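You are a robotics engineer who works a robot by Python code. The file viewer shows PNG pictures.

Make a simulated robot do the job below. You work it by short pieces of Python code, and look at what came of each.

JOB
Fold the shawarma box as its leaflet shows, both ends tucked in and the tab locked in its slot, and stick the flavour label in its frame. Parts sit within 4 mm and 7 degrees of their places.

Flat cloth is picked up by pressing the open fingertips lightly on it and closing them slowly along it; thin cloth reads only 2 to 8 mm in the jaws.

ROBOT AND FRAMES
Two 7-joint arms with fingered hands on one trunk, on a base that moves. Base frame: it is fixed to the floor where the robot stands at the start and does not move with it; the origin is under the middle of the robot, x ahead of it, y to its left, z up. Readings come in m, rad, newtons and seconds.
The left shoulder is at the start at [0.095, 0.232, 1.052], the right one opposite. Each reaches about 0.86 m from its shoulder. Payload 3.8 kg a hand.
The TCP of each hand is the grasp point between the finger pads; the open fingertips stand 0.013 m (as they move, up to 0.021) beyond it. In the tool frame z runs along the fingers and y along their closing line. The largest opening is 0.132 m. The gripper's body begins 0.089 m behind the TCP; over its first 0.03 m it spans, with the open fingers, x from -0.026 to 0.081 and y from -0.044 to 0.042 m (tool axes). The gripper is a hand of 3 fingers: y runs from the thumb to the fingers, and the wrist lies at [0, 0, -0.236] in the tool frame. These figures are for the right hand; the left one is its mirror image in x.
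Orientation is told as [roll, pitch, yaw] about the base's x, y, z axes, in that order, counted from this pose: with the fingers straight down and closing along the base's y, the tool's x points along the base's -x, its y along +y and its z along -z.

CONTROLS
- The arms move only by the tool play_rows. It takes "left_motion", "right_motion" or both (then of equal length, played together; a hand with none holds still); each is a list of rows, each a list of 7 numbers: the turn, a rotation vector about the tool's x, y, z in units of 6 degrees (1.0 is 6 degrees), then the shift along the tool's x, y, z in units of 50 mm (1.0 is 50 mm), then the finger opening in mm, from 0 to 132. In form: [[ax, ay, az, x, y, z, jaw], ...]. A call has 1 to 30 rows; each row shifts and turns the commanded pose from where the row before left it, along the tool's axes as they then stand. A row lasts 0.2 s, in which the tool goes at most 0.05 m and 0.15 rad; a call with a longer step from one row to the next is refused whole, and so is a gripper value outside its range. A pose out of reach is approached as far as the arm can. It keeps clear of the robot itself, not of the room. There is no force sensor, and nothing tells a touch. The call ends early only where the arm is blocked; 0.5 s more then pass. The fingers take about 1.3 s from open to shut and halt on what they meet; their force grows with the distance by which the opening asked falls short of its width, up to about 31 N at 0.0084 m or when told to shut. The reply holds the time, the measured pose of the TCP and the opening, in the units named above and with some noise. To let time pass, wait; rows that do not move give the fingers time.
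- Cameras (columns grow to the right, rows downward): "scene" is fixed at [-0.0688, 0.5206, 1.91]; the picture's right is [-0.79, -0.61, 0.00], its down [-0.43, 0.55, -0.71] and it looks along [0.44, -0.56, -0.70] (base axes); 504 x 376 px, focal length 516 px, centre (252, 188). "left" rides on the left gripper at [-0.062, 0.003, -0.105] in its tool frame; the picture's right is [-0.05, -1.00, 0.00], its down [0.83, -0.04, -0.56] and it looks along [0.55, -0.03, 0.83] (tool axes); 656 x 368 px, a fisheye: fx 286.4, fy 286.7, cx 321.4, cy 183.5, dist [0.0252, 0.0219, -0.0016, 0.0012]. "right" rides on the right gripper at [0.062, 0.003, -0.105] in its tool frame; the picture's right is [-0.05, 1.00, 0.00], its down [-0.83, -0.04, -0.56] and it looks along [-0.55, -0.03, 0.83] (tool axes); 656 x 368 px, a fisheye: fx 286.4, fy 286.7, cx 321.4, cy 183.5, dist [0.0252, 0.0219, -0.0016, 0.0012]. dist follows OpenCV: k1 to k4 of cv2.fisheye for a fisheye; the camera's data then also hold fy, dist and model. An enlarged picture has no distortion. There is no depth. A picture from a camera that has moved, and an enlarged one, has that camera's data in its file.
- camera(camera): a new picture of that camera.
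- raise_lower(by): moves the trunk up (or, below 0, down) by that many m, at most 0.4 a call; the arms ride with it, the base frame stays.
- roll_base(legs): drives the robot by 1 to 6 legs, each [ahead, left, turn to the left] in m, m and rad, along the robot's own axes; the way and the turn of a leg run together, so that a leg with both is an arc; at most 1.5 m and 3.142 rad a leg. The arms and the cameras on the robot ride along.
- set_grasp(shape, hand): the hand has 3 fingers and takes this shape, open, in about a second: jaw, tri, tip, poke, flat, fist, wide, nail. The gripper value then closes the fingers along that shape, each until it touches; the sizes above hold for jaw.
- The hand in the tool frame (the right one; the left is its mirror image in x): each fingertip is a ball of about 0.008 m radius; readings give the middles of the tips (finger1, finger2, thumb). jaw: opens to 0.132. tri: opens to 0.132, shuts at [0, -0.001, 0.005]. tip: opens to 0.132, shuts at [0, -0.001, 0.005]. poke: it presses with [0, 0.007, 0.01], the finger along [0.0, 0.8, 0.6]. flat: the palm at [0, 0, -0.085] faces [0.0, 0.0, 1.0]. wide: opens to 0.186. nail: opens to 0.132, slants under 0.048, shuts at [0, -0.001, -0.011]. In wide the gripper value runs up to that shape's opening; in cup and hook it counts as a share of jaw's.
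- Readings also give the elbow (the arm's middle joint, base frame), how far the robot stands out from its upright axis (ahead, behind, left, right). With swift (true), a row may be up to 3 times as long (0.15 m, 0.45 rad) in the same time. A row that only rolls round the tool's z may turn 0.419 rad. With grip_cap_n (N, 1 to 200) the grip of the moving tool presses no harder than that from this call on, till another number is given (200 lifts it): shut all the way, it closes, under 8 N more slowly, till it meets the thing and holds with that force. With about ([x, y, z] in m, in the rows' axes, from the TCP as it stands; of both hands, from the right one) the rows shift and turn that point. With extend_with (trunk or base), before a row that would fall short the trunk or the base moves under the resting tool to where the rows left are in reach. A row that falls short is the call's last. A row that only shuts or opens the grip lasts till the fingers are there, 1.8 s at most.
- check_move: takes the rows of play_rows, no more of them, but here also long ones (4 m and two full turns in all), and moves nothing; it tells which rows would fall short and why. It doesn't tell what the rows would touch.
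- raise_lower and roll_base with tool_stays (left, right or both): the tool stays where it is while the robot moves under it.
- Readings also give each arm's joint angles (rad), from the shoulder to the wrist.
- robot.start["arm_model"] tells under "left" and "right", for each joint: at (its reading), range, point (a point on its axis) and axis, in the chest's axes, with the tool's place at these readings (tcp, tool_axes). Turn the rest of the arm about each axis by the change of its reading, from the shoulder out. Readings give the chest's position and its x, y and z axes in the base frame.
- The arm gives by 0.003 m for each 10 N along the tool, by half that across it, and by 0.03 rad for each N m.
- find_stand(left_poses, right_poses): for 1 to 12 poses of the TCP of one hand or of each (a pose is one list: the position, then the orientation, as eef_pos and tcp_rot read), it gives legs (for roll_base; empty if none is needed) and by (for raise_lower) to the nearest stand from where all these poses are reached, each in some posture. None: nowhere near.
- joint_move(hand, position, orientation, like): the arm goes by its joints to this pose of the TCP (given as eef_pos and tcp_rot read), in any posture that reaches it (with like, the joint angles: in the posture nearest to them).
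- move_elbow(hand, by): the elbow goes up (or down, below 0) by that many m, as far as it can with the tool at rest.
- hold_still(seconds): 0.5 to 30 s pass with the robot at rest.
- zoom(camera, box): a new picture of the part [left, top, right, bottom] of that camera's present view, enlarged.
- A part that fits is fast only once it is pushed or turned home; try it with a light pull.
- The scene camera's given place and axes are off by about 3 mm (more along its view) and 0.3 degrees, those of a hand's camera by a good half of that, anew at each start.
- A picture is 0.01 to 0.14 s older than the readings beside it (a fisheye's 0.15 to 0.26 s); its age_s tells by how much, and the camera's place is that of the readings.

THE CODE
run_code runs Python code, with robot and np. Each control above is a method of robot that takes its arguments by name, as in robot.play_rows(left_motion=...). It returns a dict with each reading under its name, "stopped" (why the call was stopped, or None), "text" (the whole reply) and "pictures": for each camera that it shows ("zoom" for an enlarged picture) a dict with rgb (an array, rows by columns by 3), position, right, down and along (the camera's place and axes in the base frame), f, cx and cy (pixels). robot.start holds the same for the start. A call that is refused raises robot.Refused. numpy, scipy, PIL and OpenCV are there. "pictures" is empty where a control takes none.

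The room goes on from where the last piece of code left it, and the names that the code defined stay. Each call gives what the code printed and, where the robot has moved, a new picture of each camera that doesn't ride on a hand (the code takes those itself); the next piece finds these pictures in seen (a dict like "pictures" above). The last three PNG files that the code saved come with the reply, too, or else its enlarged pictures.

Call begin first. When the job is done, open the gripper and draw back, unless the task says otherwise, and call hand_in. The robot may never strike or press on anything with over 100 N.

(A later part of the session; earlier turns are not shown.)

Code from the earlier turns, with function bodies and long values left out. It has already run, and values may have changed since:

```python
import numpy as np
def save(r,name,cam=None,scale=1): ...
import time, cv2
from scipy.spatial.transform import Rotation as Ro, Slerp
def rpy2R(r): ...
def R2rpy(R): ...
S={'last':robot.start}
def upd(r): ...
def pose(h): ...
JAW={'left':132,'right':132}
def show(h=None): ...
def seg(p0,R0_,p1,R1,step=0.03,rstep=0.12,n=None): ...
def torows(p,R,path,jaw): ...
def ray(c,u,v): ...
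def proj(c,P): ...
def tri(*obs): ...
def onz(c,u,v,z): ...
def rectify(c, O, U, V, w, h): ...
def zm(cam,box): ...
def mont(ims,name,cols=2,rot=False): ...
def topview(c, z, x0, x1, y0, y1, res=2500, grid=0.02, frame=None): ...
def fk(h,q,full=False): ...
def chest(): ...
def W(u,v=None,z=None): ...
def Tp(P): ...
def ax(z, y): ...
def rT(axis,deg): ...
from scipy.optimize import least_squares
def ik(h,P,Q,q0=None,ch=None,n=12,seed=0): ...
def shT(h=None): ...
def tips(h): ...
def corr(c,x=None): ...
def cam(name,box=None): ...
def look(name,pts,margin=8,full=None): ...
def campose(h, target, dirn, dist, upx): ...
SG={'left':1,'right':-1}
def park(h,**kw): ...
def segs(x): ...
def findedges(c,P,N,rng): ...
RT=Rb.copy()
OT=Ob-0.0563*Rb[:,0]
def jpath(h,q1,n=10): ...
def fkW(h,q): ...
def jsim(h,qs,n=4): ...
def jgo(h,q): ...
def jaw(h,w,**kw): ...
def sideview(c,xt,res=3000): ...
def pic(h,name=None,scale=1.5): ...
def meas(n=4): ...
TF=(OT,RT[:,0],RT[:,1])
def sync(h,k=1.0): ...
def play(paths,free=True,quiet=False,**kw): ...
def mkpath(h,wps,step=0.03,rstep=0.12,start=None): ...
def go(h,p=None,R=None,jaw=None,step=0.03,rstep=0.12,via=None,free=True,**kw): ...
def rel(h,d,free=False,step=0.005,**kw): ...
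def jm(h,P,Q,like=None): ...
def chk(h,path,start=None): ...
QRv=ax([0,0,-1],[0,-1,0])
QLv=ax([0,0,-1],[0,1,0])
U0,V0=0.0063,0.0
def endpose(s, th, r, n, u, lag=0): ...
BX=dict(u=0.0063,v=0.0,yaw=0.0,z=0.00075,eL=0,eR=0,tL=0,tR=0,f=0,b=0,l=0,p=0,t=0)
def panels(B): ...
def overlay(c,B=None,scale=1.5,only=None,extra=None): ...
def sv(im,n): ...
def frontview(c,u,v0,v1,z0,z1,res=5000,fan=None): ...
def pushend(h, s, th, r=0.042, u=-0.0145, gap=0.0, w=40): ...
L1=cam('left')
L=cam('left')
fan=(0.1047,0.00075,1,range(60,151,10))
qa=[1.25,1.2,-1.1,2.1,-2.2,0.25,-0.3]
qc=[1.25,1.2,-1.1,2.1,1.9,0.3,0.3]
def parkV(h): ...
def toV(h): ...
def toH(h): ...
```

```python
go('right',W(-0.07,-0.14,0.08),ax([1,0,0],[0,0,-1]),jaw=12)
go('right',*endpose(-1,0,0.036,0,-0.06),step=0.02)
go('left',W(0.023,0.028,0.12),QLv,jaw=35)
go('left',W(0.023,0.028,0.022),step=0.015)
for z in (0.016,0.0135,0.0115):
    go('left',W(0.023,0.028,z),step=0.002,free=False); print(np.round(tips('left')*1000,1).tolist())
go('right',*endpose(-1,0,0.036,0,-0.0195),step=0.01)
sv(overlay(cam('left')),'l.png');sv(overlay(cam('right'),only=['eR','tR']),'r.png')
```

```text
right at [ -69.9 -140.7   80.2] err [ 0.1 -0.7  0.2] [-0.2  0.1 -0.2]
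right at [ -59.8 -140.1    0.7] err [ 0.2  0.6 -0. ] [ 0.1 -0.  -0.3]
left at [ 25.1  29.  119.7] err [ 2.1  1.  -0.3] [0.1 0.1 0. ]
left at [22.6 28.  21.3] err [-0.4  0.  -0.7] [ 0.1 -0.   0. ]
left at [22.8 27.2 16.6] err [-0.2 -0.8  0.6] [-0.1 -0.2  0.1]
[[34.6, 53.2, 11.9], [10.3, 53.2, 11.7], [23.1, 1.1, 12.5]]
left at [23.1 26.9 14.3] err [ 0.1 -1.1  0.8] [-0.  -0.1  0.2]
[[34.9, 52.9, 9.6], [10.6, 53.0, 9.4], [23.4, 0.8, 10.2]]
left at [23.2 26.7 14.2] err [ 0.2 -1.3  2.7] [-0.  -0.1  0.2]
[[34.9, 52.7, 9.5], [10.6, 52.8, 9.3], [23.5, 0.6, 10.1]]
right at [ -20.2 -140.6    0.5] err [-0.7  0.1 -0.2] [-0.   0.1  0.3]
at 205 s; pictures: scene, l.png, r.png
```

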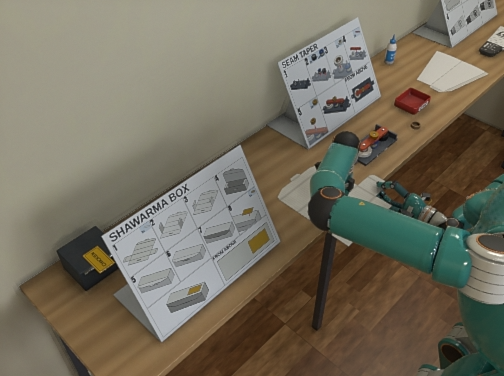

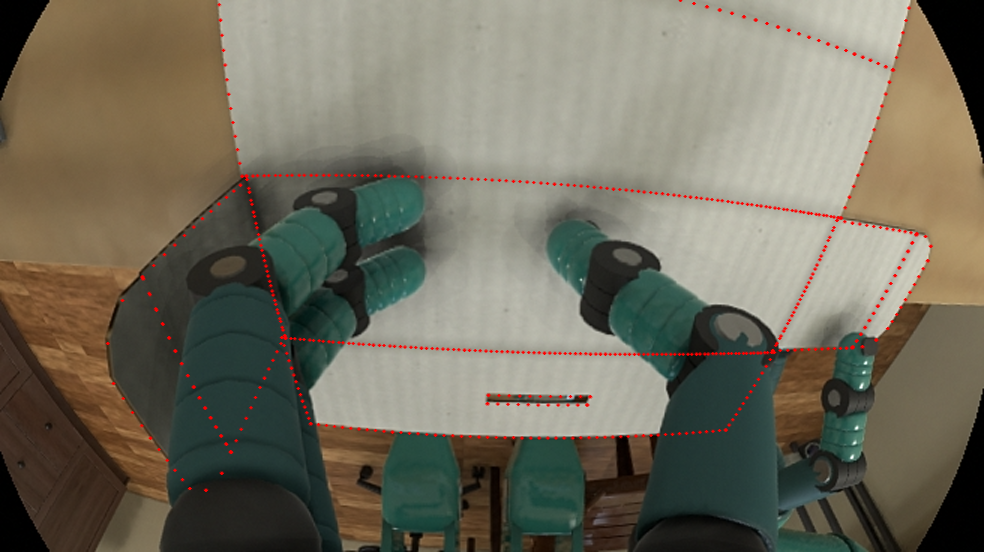

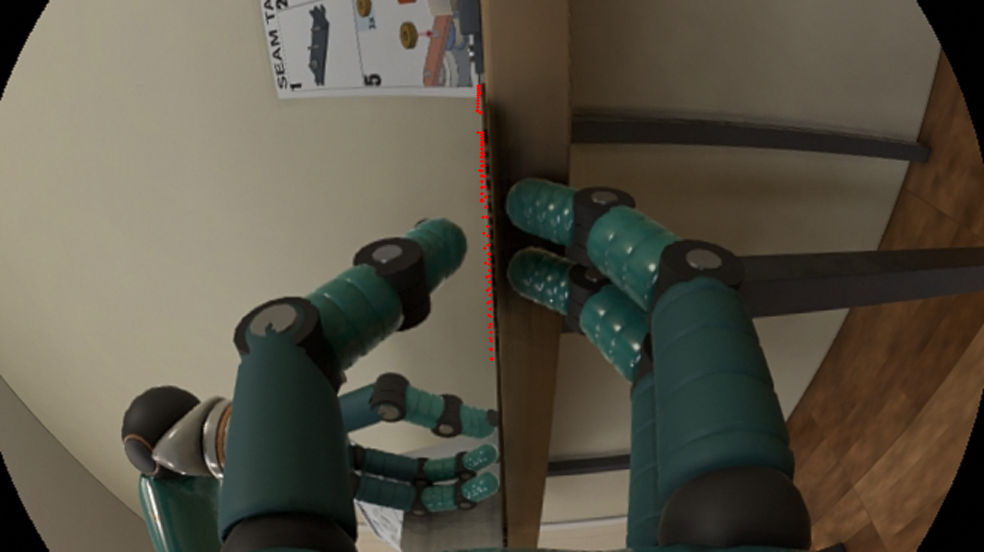

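```python
jaw('right',8)
play({'right':[endpose(-1,t,0.036,0.003,-0.0195) for t in np.arange(0,61,5)]})
play({'right':mkpath('right',[pushend('right',-1,62,w=8)],step=0.004)+[pushend('right',-1,t,w=w)+(w,) for t,w in zip(range(64,88,4),(14,20,26,32,38,40))]})
play({'right':[pushend('right',-1,t) for t in list(np.arange(90,131,6))+[131,135,135]]})
R1=cam('right')
play({'right':[pushend('right',-1,t) for t in np.arange(129,70,-7)]})
upd(robot.hold_still(seconds=1))
R=cam('right')
fanR=(-0.1047,0.00075,-1,range(60,151,10))
mont([frontview(c,U0-0.0328,-0.16,-0.03,-0.01,0.09,fan=fanR) for c in (R1,R)],'a.png')
```

```text
right at [ -20.3 -120.5   33.9] err [-0.8 -0.4  0.5] [ 0.2 -0.1  0.1]
right at [-18.3 -92.9  57.6] err [ 1.2 -0.6 -0.7] [ 0.1 -0.1 -0. ]
right at [-19.5 -52.8  48.6] err [-0.   0.4 -0. ] [-0.1 -0.1  0.1]
right at [ -20.3 -103.3   61. ] err [-0.8  0.2  1.4] [0.  0.3 0.1]
at 217 s; pictures: scene, a.png
```

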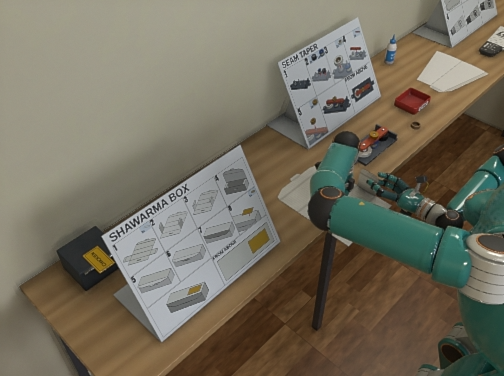

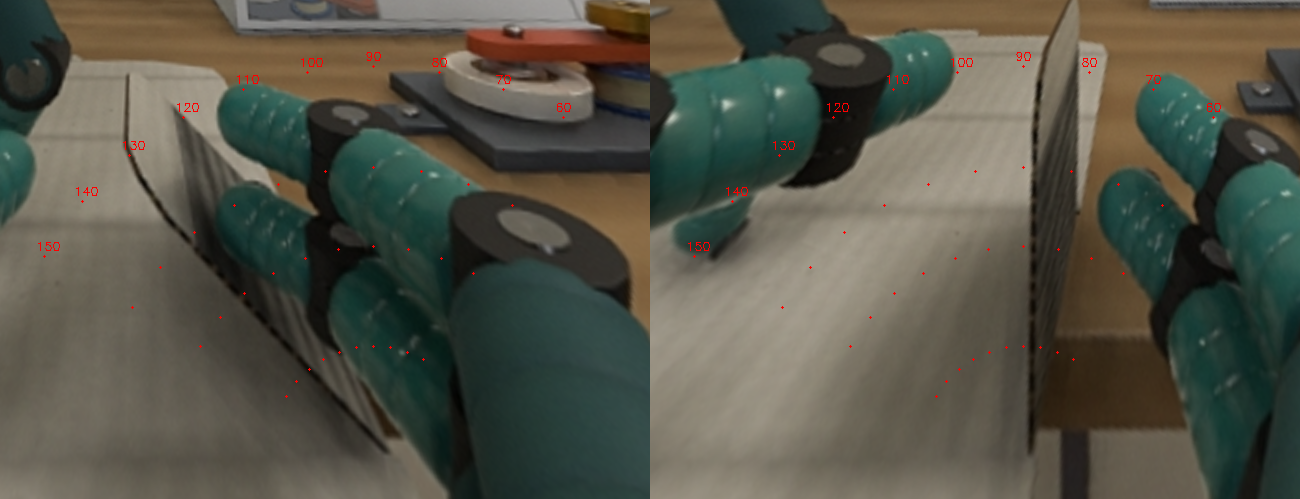

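```python
BX['eR']=89
rel('right',[-0.04,0,0],free=True,step=0.015)
go('right',*endpose(-1,90,0.026,-0.0012,-0.06),jaw=16,step=0.015)
go('right',*endpose(-1,90,0.026,-0.0012,-0.0165),step=0.01)
jaw('right',0,grip_cap_n=22); print(np.round(tips('right')*1000,1).tolist())
rel('left',[0,0,0.008]); rel('left',[0,-0.02,0.10],free=True,step=0.025)
jaw('left',100); print(S['last']['left_fingertips'])
def tuckpose(h,s,tau,r=0.013,gap=0,u=0.002,H=None):
    H=H or (BX['v']+s*0.1053,0.0570)
    t=np.radians(tau); d=np.array([0,-s*np.sin(t),np.cos(t)]); n=np.array([0,s*np.cos(t),np.sin(t)])
    c=np.array([u,H[0],H[1]])+r*d+(0.0095+gap)*n
    Q=QLv if h=='left' else QRv
    return W(c)-Q@np.array(THUMB[h]),Q
THUMB={'left':S['last']['left_fingertips'][2]}
P,Q=tuckpose('left',-1,0,gap=0.008)
go('left',P,Q,via=[(P+[0,0,0.04],Q)],step=0.015)
print(np.round(tips('left')*1000,1).tolist())
pic('right');pic('left')
```

```text
right at [ -60.2 -103.6   59.8] err [-0.5 -0.1 -0.2] [ 0.1 -0.1  0.1]
right at [ -60.4 -106.8   25.8] err [-0.4 -0.9 -0.9] [-0.1  0.  -0.1]
right at [ -16.7 -105.7   26. ] err [-0.2  0.2 -0.7] [-0.1  0.1  0.1]
[[-11.6, -111.0, 39.0], [-12.0, -111.5, 14.3], [-13.6, -98.8, 26.2]]
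left at [22.1 26.8 19.4] err [-0.9 -1.2 -0.1] [-0.1 -0.   0.1]
left at [ 21.5   7.8 119.5] err [-1.5 -0.2  0. ] [-0.  -0.2  0.1]
[[-0.0114, 0.057, 0.0053], [0.0126, 0.0585, 0.0045], [0.0001, -0.0588, 0.0042]]
left at [  2.  -66.8  74.2] err [-0.1 -2.8  0. ] [ 0.1 -0.1  0.1]
[[13.3, -9.7, 69.0], [-10.7, -8.3, 69.7], [2.1, -125.6, 69.9]]
at 227 s; pictures: scene, r.png, l.png
```

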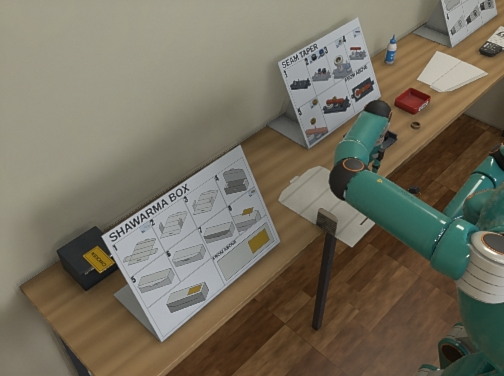

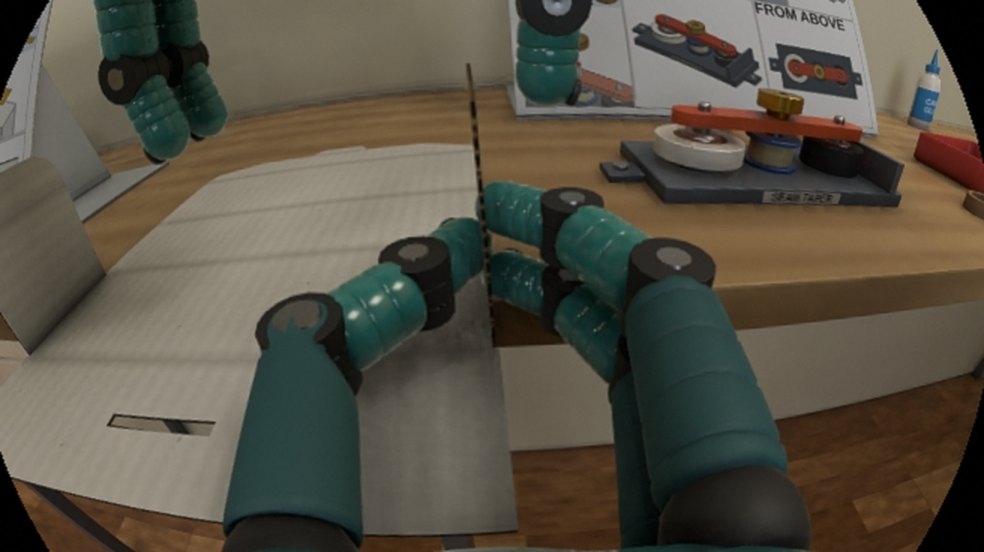

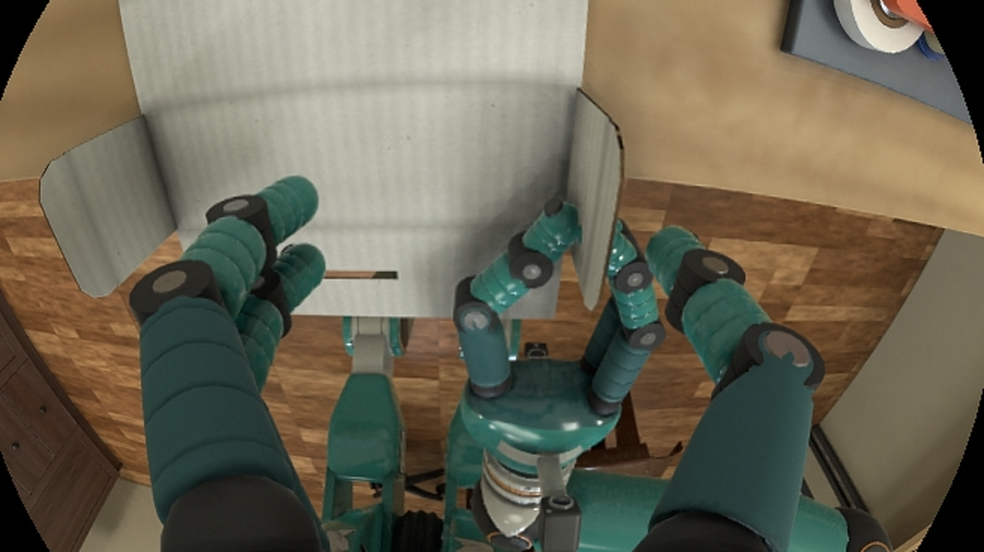

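```python
play({'left':[tuckpose('left',-1,0,gap=0.003)]+[tuckpose('left',-1,t) for t in np.arange(0,91,7.5)]},free=False)
R0_=cam('right')
play({'left':[tuckpose('left',-1,t) for t in (97,104,111,118,125,132,132)]},free=False)
R1=cam('right');print(np.round(tips('left')[2]*1000,1))
play({'left':[tuckpose('left',-1,t) for t in (122,110,100,90)]+[tuckpose('left',-1,80,gap=0.003),tuckpose('left',-1,80,gap=0.010)]})
R=cam('right')
def fanview(c,u,hv,hz,s,angs,rs,res=9000,half=0.03):
    im=frontview(c,u,hv-half,hv+half,hz-half,hz+half,res)
    for a in angs:
        for r in rs:
            q=(int((half-s*r*np.cos(np.radians(a)))*res),int((half-r*np.sin(np.radians(a)))*res)); cv2.circle(im,q,2,(255,0,0),-1)
        cv2.putText(im,str(a-90),(q[0]-8,q[1]-6),0,.4,(255,0,0),1)
    return im
mont([fanview(c,U0-0.0325,-0.1055,0.057,-1,range(90,241,15),(0,0.01,0.02),res=7000) for c in (R0_,R1,R)],'a.png',cols=3)
pic('right')
```

```text
left at [  2.5 -32.4  70.7] err [0.4 1.1 0. ] [-0.1 -0.1  0.1]
left at [  3.  -29.9  60.8] err [0.9 0.5 1.2] [-0.1 -0.1  0.1]
[  2.7 -87.2  56.8]
left at [  2.3 -36.4  83.2] err [0.2 0.7 0.5] [ 0.  -0.1  0.1]
at 234 s; pictures: scene, a.png, r.png
```

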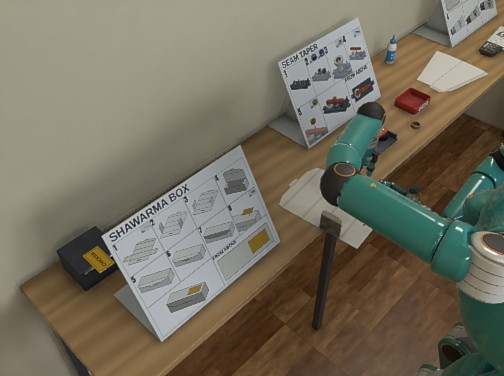

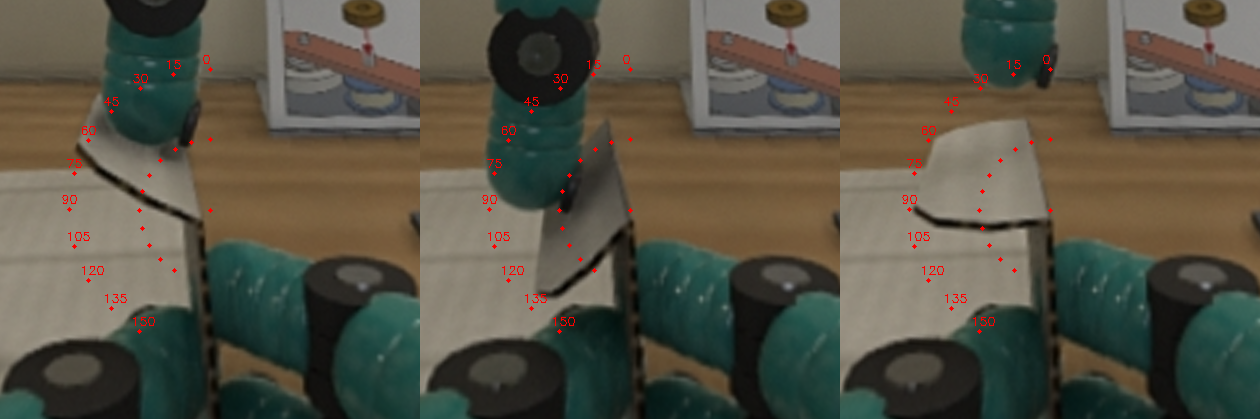

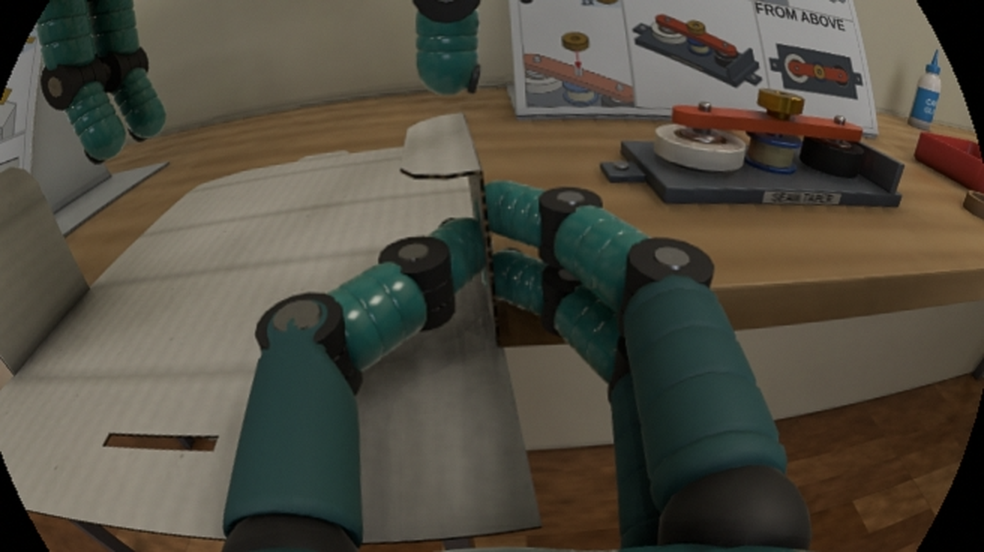

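```python
BX['tR']=93
rel('left',[0,0,0.05],free=True,step=0.025)
jaw('right',16)
rel('right',[-0.05,0,0],free=True,step=0.012)
R=cam('right')
go('right',W(-0.09,-0.17,0.09),ax([1,0.3,0],[0,-1,0]))
go('left',*campose('left',(0.04,0,0),(0.1,0,-1),0.30,(1,0,0)),jaw=132)
L=cam('left')
sv(topview(L,0.0015,-0.11,0.24,-0.22,0.22,frame=TF),'a.png'); sv(overlay(R),'r.png')
```

```text
left at [  1.1 -38.5 134. ] err [-1.  -1.6  1.2] [ 0.  -0.1  0.1]
right at [ -66.2 -106.    28.6] err [ 0.4 -0.2  2.1] [ 0.   0.1 -0.1]
right at [ -89.8 -167.3   89.6] err [ 0.2  2.7 -0.4] [-0.1 -0.  -0.2]
left at [ 29.4  -0.3 176.3] err [ 0.9 -1.  -1.6] [-0.1  0.2 -0.2]
at 240 s; pictures: scene, a.png, r.png
```

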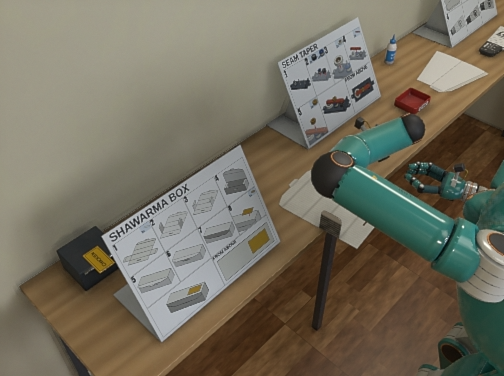

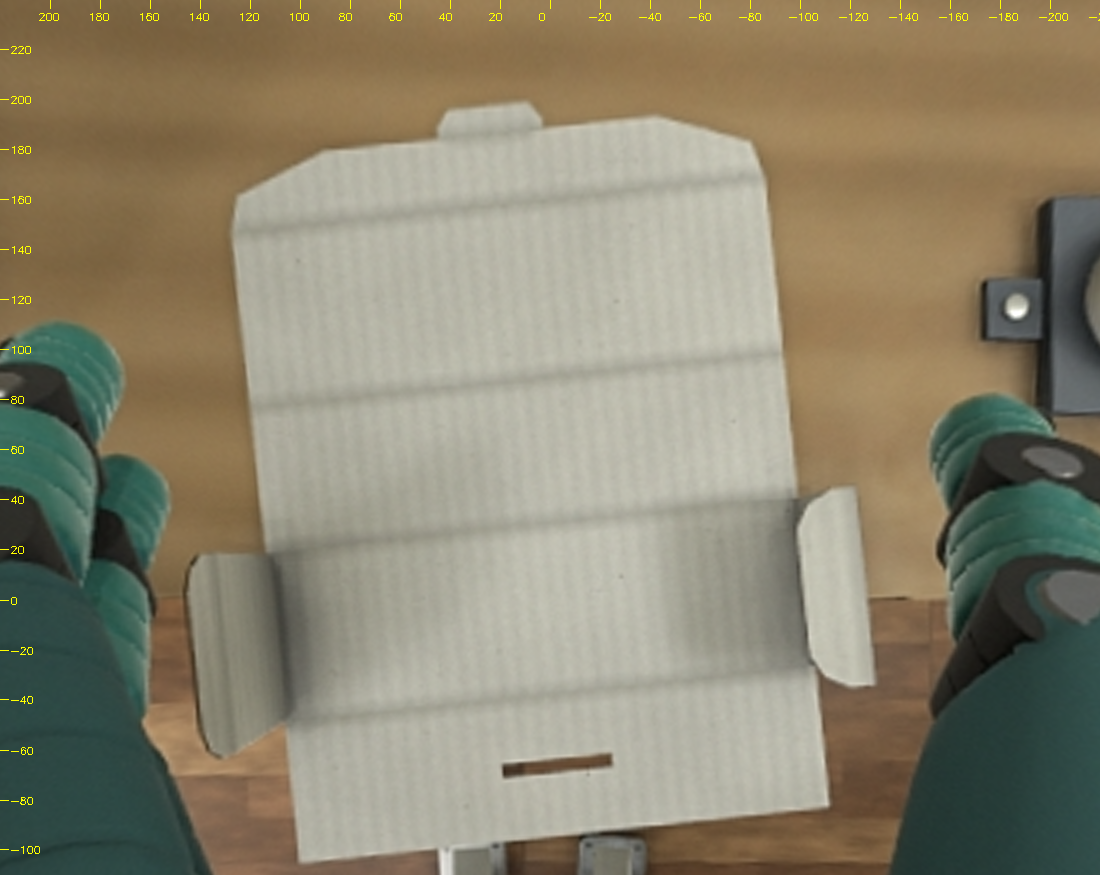

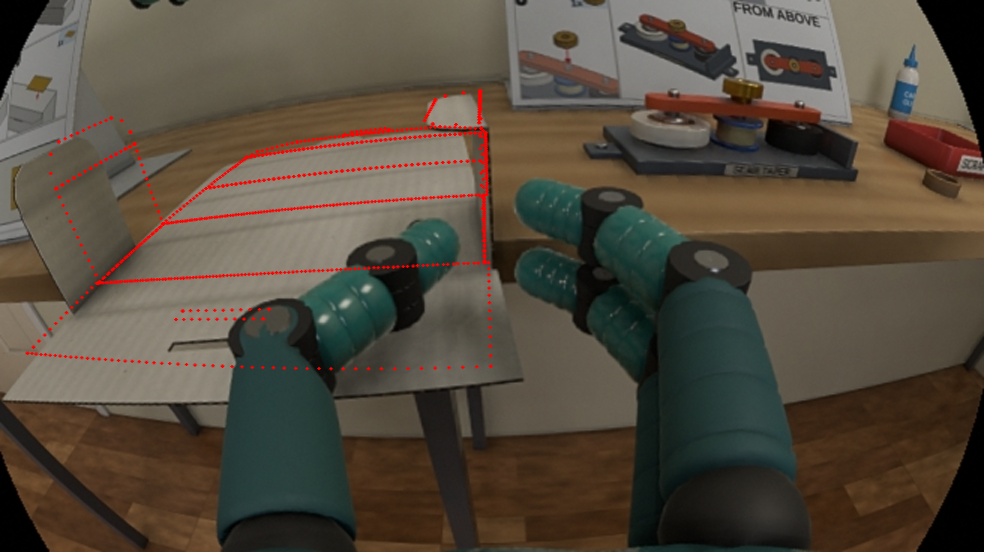

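```python
BX.update(u=-0.0037,v=0.0037,yaw=6.14)
def BW(x,y,z,B=None):
    B=B or BX; a=np.radians(B['yaw'])
    return W(B['u']+x*np.cos(a)-y*np.sin(a),B['v']+x*np.sin(a)+y*np.cos(a),z)
def BQ(z,y,B=None): return rT([0,0,1],(B or BX)['yaw'])@ax(z,y)
go('left',BW(0.07,0,0.10),BQ([0,0,-1],[0,1,0]),jaw=110)
go('left',BW(0.07,0,0.02),step=0.02)
go('left',BW(0.07,0,0.0125),step=0.003,free=False); print(np.round(tips('left')*1000,1).tolist())
B2=dict(BX,u=0.012,v=0,yaw=0)
go('left',BW(0.07,0,0.0125,B2),BQ([0,0,-1],[0,1,0],B2),step=0.003,rstep=0.02,free=False)
rel('left',[0,0,0.01]); rel('left',[0,0,0.08],free=True,step=0.03)
BX.update(B2)
go('left',*campose('left',(0.04,0,0),(0.1,0,-1),0.30,(1,0,0)),jaw=132)
L=cam('left')
sv(topview(L,0.0015,-0.11,0.24,-0.22,0.22,frame=TF),'a.png')
```

```text
left at [ 65.2   9.7 100.4] err [-0.7 -1.5  0.4] [-0.2  0.3  0. ]
left at [66.8 11.6 21.7] err [0.9 0.4 1.7] [-0.1 -0.  -0.2]
left at [65.7 10.6 13.2] err [-0.2 -0.6  0.7] [ 0.1 -0.1 -0.1]
[[71.9, 74.5, 7.4], [46.8, 72.1, 7.6], [72.5, -53.5, 9.4]]
left at [81.7  0.9 13.4] err [-0.3  0.9  0.9] [ 0.1 -0.1  0.1]
left at [81.9  1.5 21.9] err [-0.1  1.5 -0.6] [ 0.2 -0.2  0.1]
left at [ 82.3   2.8 100.6] err [ 0.3  2.8 -1.9] [ 0.2 -0.1  0.1]
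left at [ 29.4  -0.4 178.2] err [ 0.9 -1.   0.3] [-0.5  0.   0. ]
at 250 s; pictures: scene, a.png
```

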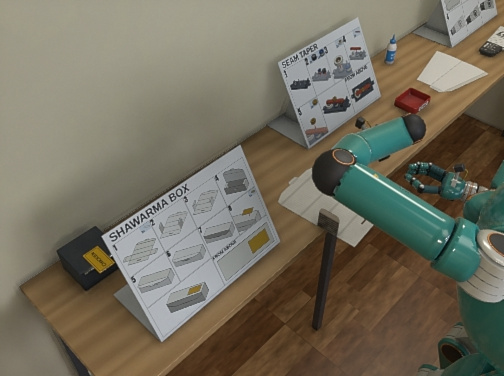

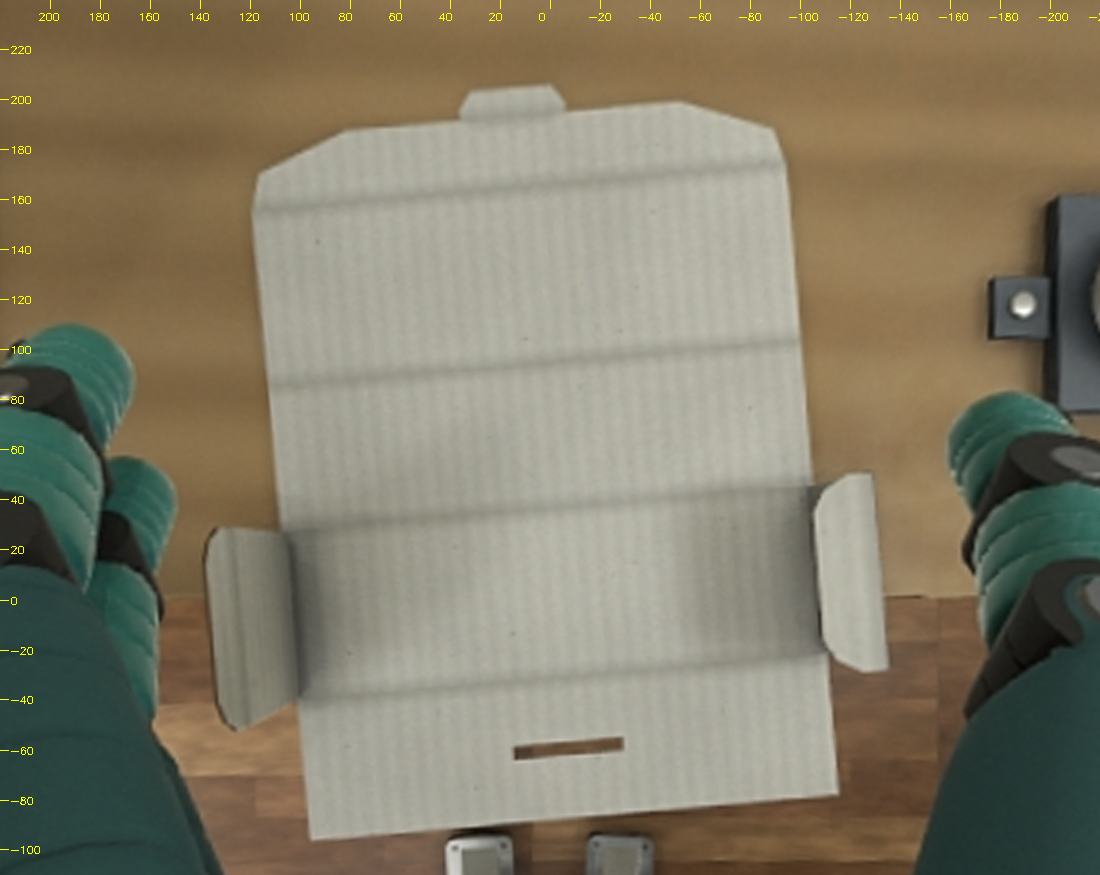

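```python
def fitflat(c,B,edges,rngs=(12,6,4),z=0.0015):
    # edges: list of (a,b,normal) in blank mm, on panels lying flat
    P0=[];N0=[]
    for a,b,n in edges:
        for t in np.linspace(0,1,10): P0.append((np.array(a)*(1-t)+np.array(b)*t)/1000);N0.append(n)
    P0=np.c_[P0,np.zeros(len(P0))];N0=np.c_[N0,np.zeros(len(N0))]
    x=np.array([B['u'],B['v'],np.radians(B['yaw'])])
    def PN(x):
        Rz=Ro.from_euler('z',x[2]).as_matrix(); return OT+(P0@Rz.T+[x[0],x[1],z])@RT.T,N0@Rz.T@RT.T
    for rng in rngs:
        ob=findedges(c,*PN(x),rng); I=[k[0] for k in ob];q=np.array([k[1] for k in ob]);n=np.array([k[2] for k in ob])
        o=least_squares(lambda x:((proj(c,PN(x)[0][I])-q)*n).sum(1),x,loss='soft_l1',x_scale=0.001);x=o.x
    print('fit',len(I),round(np.sqrt(np.mean(o.fun**2)),2),np.round(x[:2]*1000,1),round(np.degrees(x[2]),2))
    return dict(B,u=x[0],v=x[1],yaw=np.degrees(x[2]))
EBACK=[((45,106.3),(155,106.3),(0,1)),((45,-106.3),(155,-106.3),(0,-1)),((189.8,28),(189.8,60),(1,0)),((189.8,-28),(189.8,-60),(1,0))]
EFRONT=[((-90.6,-100),(-90.6,100),(-1,0))]
BX=fitflat(L,dict(BX,u=0.003,v=-0.002,yaw=4.9),EBACK+EFRONT)
def drag(h,x,y,B2,w=110,press=0.0105,ydir=None,step=0.004,rstep=0.03,lift=0.08):
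    global BX
    yd=np.array(ydir or [0,SG[h],0],float)
    def Q(B): return BQ(np.array([0,0,-1])+yd*0.009,yd,B)
    go(h,BW(x,y,0.10),Q(BX),jaw=w)
    go(h,BW(x,y,0.02),step=0.02)
    go(h,BW(x,y,press),step=0.003,free=False); print(np.round(tips(h)*1000,1).tolist())
    go(h,BW(x,y,press,B2),Q(B2),step=step,rstep=rstep,free=False)
    rel(h,[0,0,0.01]); rel(h,[0,0,lift],free=True,step=0.03); BX=dict(B2)
drag('left',0.07,0,dict(BX,u=0.012,v=0,yaw=0))
go('left',*campose('left',(0.04,0,0),(0.1,0,-1),0.30,(1,0,0)),jaw=132)
L=cam('left');BX=fitflat(L,BX,EBACK+EFRONT)
sv(overlay(L),'a.png')
```

```text
fit 50 0.58 [ 3.9 -1.7] 5.0
left at [ 72.    2.8 101.5] err [-1.7 -1.6  1.5] [-0.2  0.4 -0.1]
left at [74.2  7.9 21.5] err [0.6 3.5 1.5] [-0. -0.  0.]
left at [73.8  4.2 13.7] err [ 0.2 -0.2  3.2] [-0.  -0.2  0. ]
[[79.8, 67.7, 9.3], [57.0, 66.1, 9.3], [79.2, -59.7, 9.7]]
left at [82.3 -0.6 11.9] err [ 0.3 -0.6  1.4] [-0.3 -0.1 -0.2]
left at [82.2  1.1 19.4] err [ 0.2  1.1 -1.1] [ 0.3 -0.1  0. ]
left at [ 82.2  -1.4 100.7] err [ 0.2 -1.4  0.2] [ 0.3 -0.1  0. ]
left at [ 29.1   1.6 177.9] err [ 0.6  0.9 -0. ] [ 0.  -0.   0.2]
fit 50 0.31 [ 4.3 -3.2] 4.85
at 258 s; pictures: scene, a.png
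```

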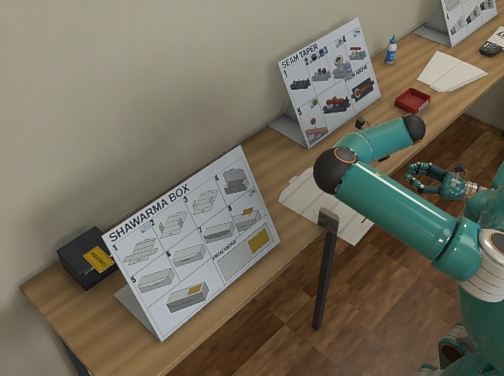

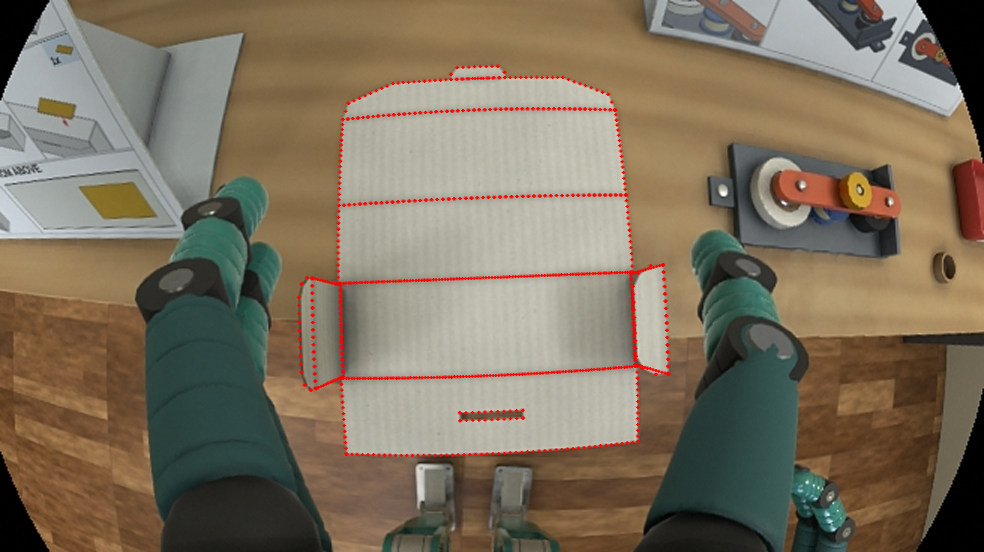

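```python
def movefront(h,B2,y=0.0):
    global BX
    Qf=lambda B:BQ([1,0,0],[0,0,-1],B)
    go(h,BW(-0.13,y,0.0012),Qf(BX),jaw=18,via=[(BW(-0.15,y,0.07),Qf(BX))])
    go(h,BW(-0.082,y,0.0012),step=0.012)
    jaw(h,0,grip_cap_n=8)
    go(h,BW(-0.082,y,0.0012,B2),Qf(B2),step=0.004,rstep=0.02,free=False)
    jaw(h,18); BX=dict(B2)
    go(h,BW(-0.135,y,0.0012),step=0.015)
movefront('right',dict(BX,u=0.02,v=0,yaw=0),y=-0.04)
L=cam('left');BX=fitflat(L,BX,EBACK+EFRONT)
sv(overlay(L),'a.png')
```

```text
right at [-122.1  -52.1    0.8] err [-0.3  1.9 -0.4] [ 0.  -0.2  0.1]
right at [-73.2 -50.    0.9] err [ 0.8  0.  -0.3] [0.1 0.  0. ]
right at [-61.7 -39.5   0.3] err [ 0.3  0.5 -0.9] [ 0.2 -0.   0.2]
right at [-115.3  -39.7    1.7] err [-0.3  0.3  0.5] [0.2 0.1 0.3]
fit 50 0.28 [18.6  1.5] 0.66
at 268 s; pictures: scene, a.png
```

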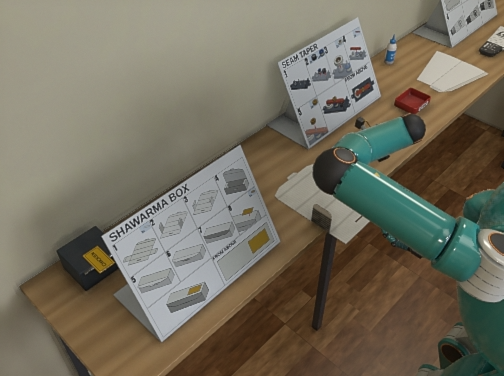

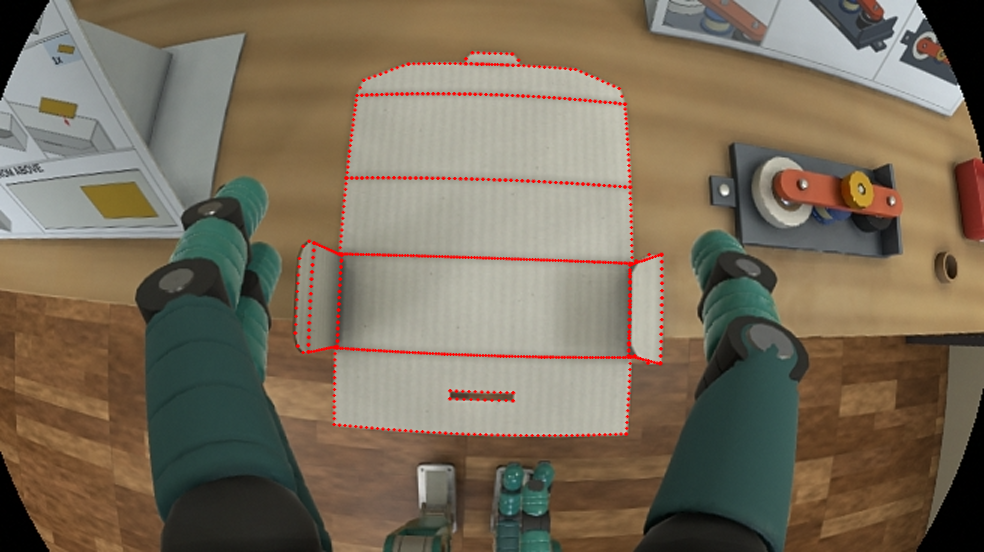

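```python
JAW['left']=10; parkV('left')
go('right',W(-0.06,-0.16,0.14),ax([1,0.4,0],[0,-1,0]),jaw=10,via=[(W(-0.115,-0.1,0.10),None)])
toV('right'); toH('left')
```

```text
left at [-39.7 239.8 260.7] err [ 0.3 -0.2  0.7] [-0.1  0.1 -0.5]
right at [ -59.9 -159.4  140.8] err [0.1 0.6 0.8] [-0.1 -0.4  0. ]
right at [ -39.3 -239.2  261.2] err [0.7 0.8 1.2] [-0.1 -0.2 -0.1]
right T [ -39.3 -239.2  261.2] z [ 0.246 -0.002 -0.969] y [-0.003 -1.     0.001] w 0.0099 elb [-0.25 -0.49  0.44] q [ 1.84  1.45 -1.11  2.1  -1.43  1.59 -0.47]
left T [-29.4 135.  141.3] z [ 0.918 -0.385  0.091] y [0.386 0.922 0.012] w 0.0086 elb [-0.29  0.49  0.24] q [ 0.92  1.18 -1.44  2.33  2.09  1.16  0.39]
at 296 s; pictures: scene
```

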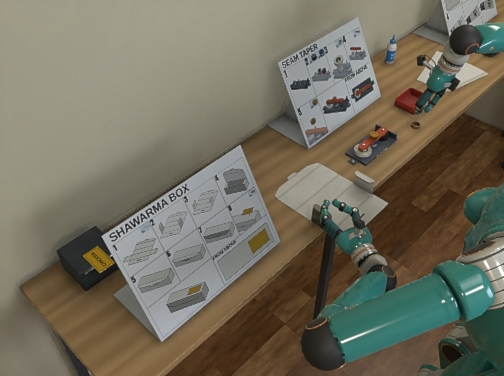

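```python
Qp=rT([0,0,1],5)@BQ([1,0,0],[0,1,0])
go('left',BW(-0.075,0.106,0.027),Qp,jaw=18,via=[(BW(-0.075,0.11,0.10),Qp)])
go('left',BW(-0.0228,0.1055,0.027),step=0.01)
jaw('left',0,grip_cap_n=18); print(np.round(tips('left')*1000,1).tolist())
go('right',W(0.015,0.04,0.14),QRv,jaw=100,grip_cap_n=18)
THUMB['right']=[0,-0.0588,0.004]; print(S['last']['right_fingertips'])
def tk(t,**k): return tuckpose('right',1,t,u=0.014,**k)
P,Q=tk(0,gap=0.008)
go('right',P,Q,via=[(P+[0,0,0.04],Q)],step=0.015)
print(np.round(tips('right')*1000,1).tolist())
sv(overlay(cam('left'),only=['eL','tL','f']),'l.png');sv(overlay(cam('right')),'r.png')
```

```text
left at [-57.6 108.3  29.7] err [0.  1.6 2.7] [-0.1 -0.1 -0.1]
left at [ -4.8 105.7  27. ] err [ 0.6 -1.   0. ] [-0.  0.  0.]
[[0.4, 113.7, 39.5], [0.3, 112.4, 14.8], [-0.4, 99.4, 27.5]]
right at [ 13.3  39.4 139.3] err [-1.7 -0.6 -0.7] [-0.3 -0.2 -0.3]
[[0.0118, 0.0583, 0.0048], [-0.0128, 0.0587, 0.0055], [0.0, -0.0588, 0.0049]]
right at [14.4 66.8 72.4] err [ 0.4  1.3 -1.6] [-0.3 -0.2 -0.3]
[[25.9, 8.4, 68.0], [1.3, 8.1, 67.2], [14.8, 125.6, 67.1]]
at 305 s; pictures: scene, l.png, r.png
```

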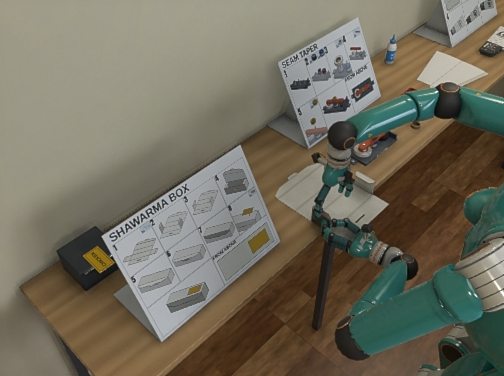

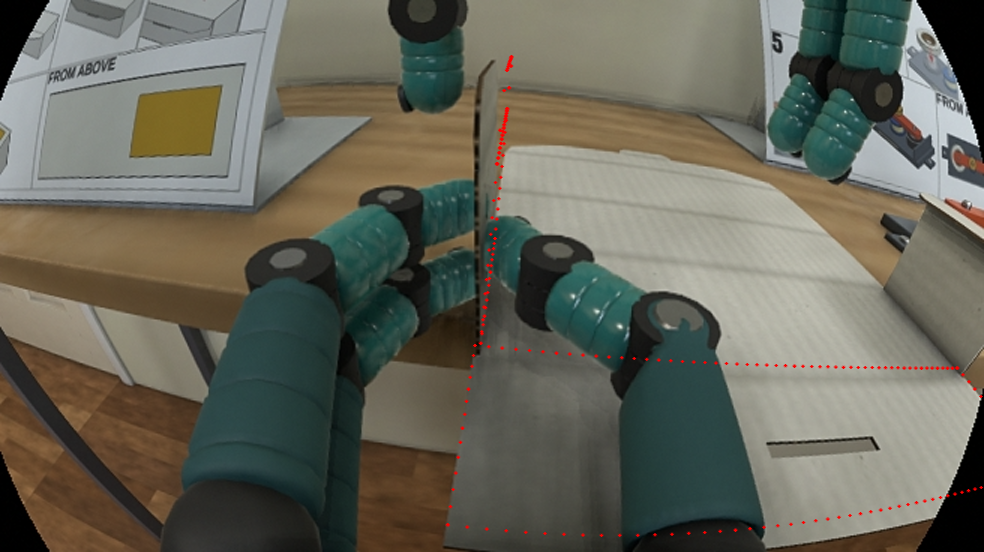

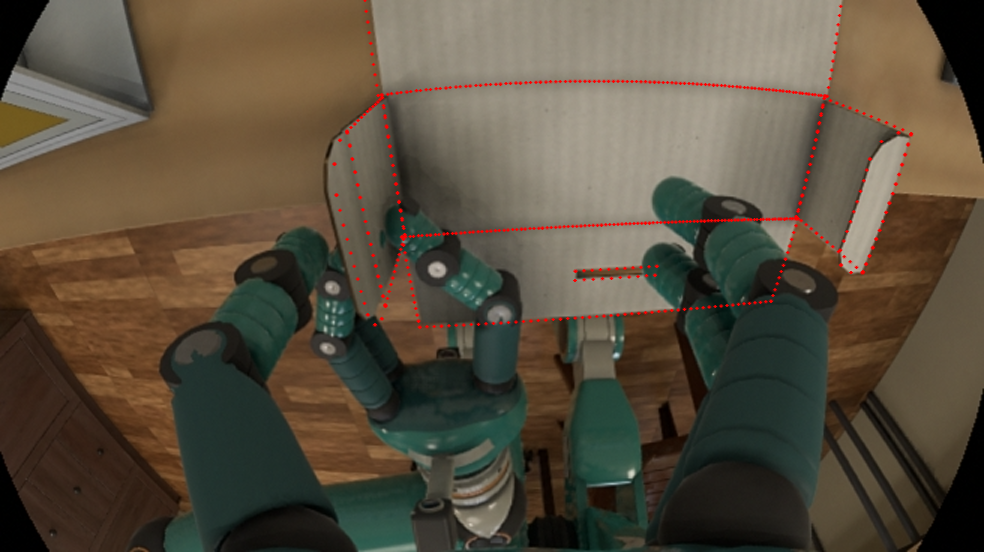

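```python
def tk(t,**k): return tuckpose('right',1,t,u=0.014,H=(0.1072,0.057),**k)
play({'right':[tk(0,gap=0.003)]+[tk(t) for t in list(np.arange(0,91,7.5))+[97,104,111,118,123,127,127]]},free=False)
L1=cam('left')
play({'right':[tk(t) for t in (120,110,100,90)]+[tk(80,gap=0.003),tk(80,gap=0.010)]})
L=cam('left')
mont([fanview(c,BX['u']-0.0325-0.001,0.107,0.057,1,range(90,241,15),(0,0.01,0.02),res=9000) for c in (L1,L)],'a.png',cols=2)
```

```text
right at [13.9 30.7 60.1] err [-0.1 -1.6 -0.7] [0.1 0.1 0.2]
right at [14.1 37.8 83.1] err [ 0.1 -1.2  0.6] [0.1 0.  0. ]
at 311 s; pictures: scene, a.png
```

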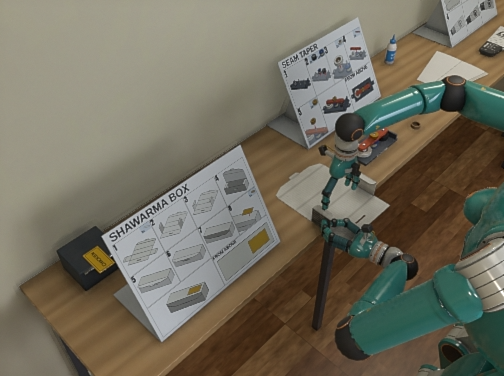

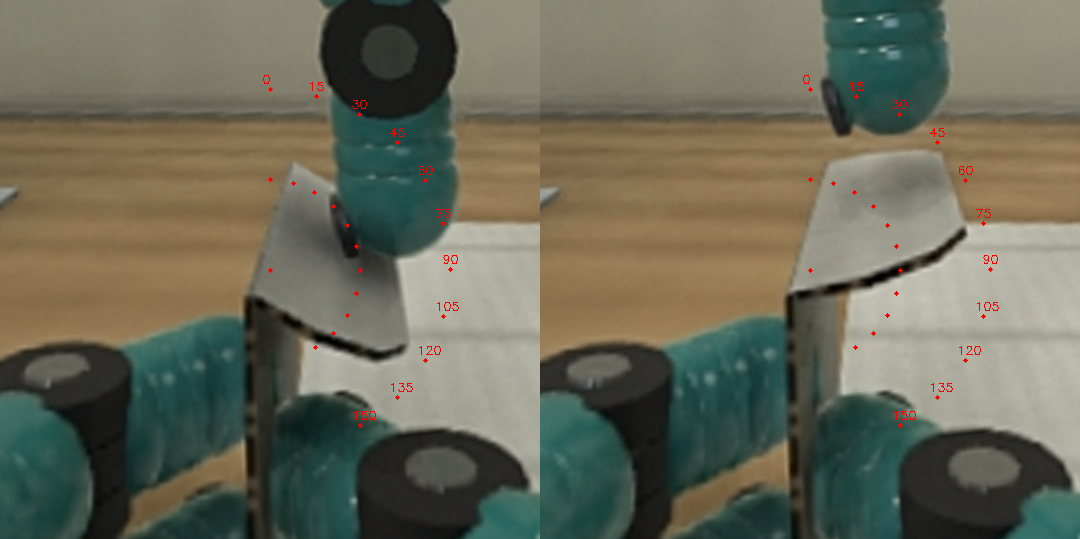

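```python
def tk(t,**k): return tuckpose('right',1,t,u=0.014,H=(0.1080,0.056),**k)
play({'right':[tk(80,gap=0.004)]+[tk(t) for t in [85,92,99,106,113,120,125,129,132,132]]},free=False)
L1=cam('left')
play({'right':[tk(t) for t in (122,110,100,90)]+[tk(80,gap=0.003),tk(80,gap=0.010)]})
L=cam('left')
mont([fanview(c,BX['u']-0.0325-0.001,0.109,0.054,1,range(90,241,15),(0,0.01,0.02),res=9000) for c in (L1,L)],'a.png',cols=2)
```

```text
right at [13.8 33.2 59.7] err [-0.2  0.   1.3] [0.2 0.1 0.2]
right at [13.9 38.7 81.5] err [-0.1 -1.1  0. ] [0.1 0.1 0.1]
at 315 s; pictures: scene, a.png
```

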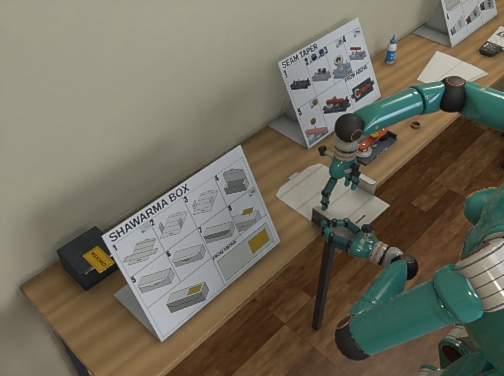

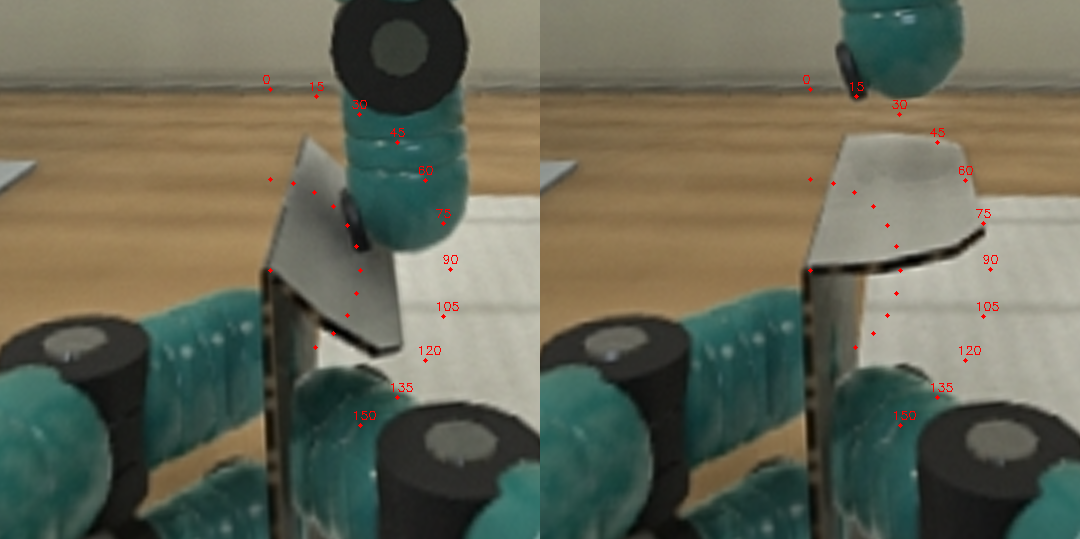

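```python
BX['tL']=90
rel('right',[0,0,0.05],free=True,step=0.025)
jaw('left',18)
go('left',BW(-0.075,0.1055,0.027),step=0.012)
L=cam('left')
go('left',W(-0.11,0.13,0.06))
go('right',*campose('right',(0.05,0,0),(0.1,0,-1),0.30,(1,0,0)),jaw=132)
R=cam('right');BX=fitflat(R,BX,EBACK+EFRONT)
sv(overlay(R),'r.png');sv(overlay(L,only=['eL','tL','f']),'l.png')
```

```text
right at [ 12.8  38.8 129.8] err [-1.2 -0.6 -1.7] [ 0.2 -0.1  0.1]
left at [-57.8 105.8  27.2] err [-0.1 -0.3  0.2] [-0.1  0.  -0.2]
left at [-110.2  130.8   61.2] err [-0.2  0.8  1.2] [-0.1  0.2 -0.2]
right at [ 38.9   0.2 178.2] err [0.4 0.8 0.3] [ 0.3  0.2 -0.1]
fit 50 0.49 [17.7  1.4] -1.33
at 321 s; pictures: scene, r.png, l.png
```

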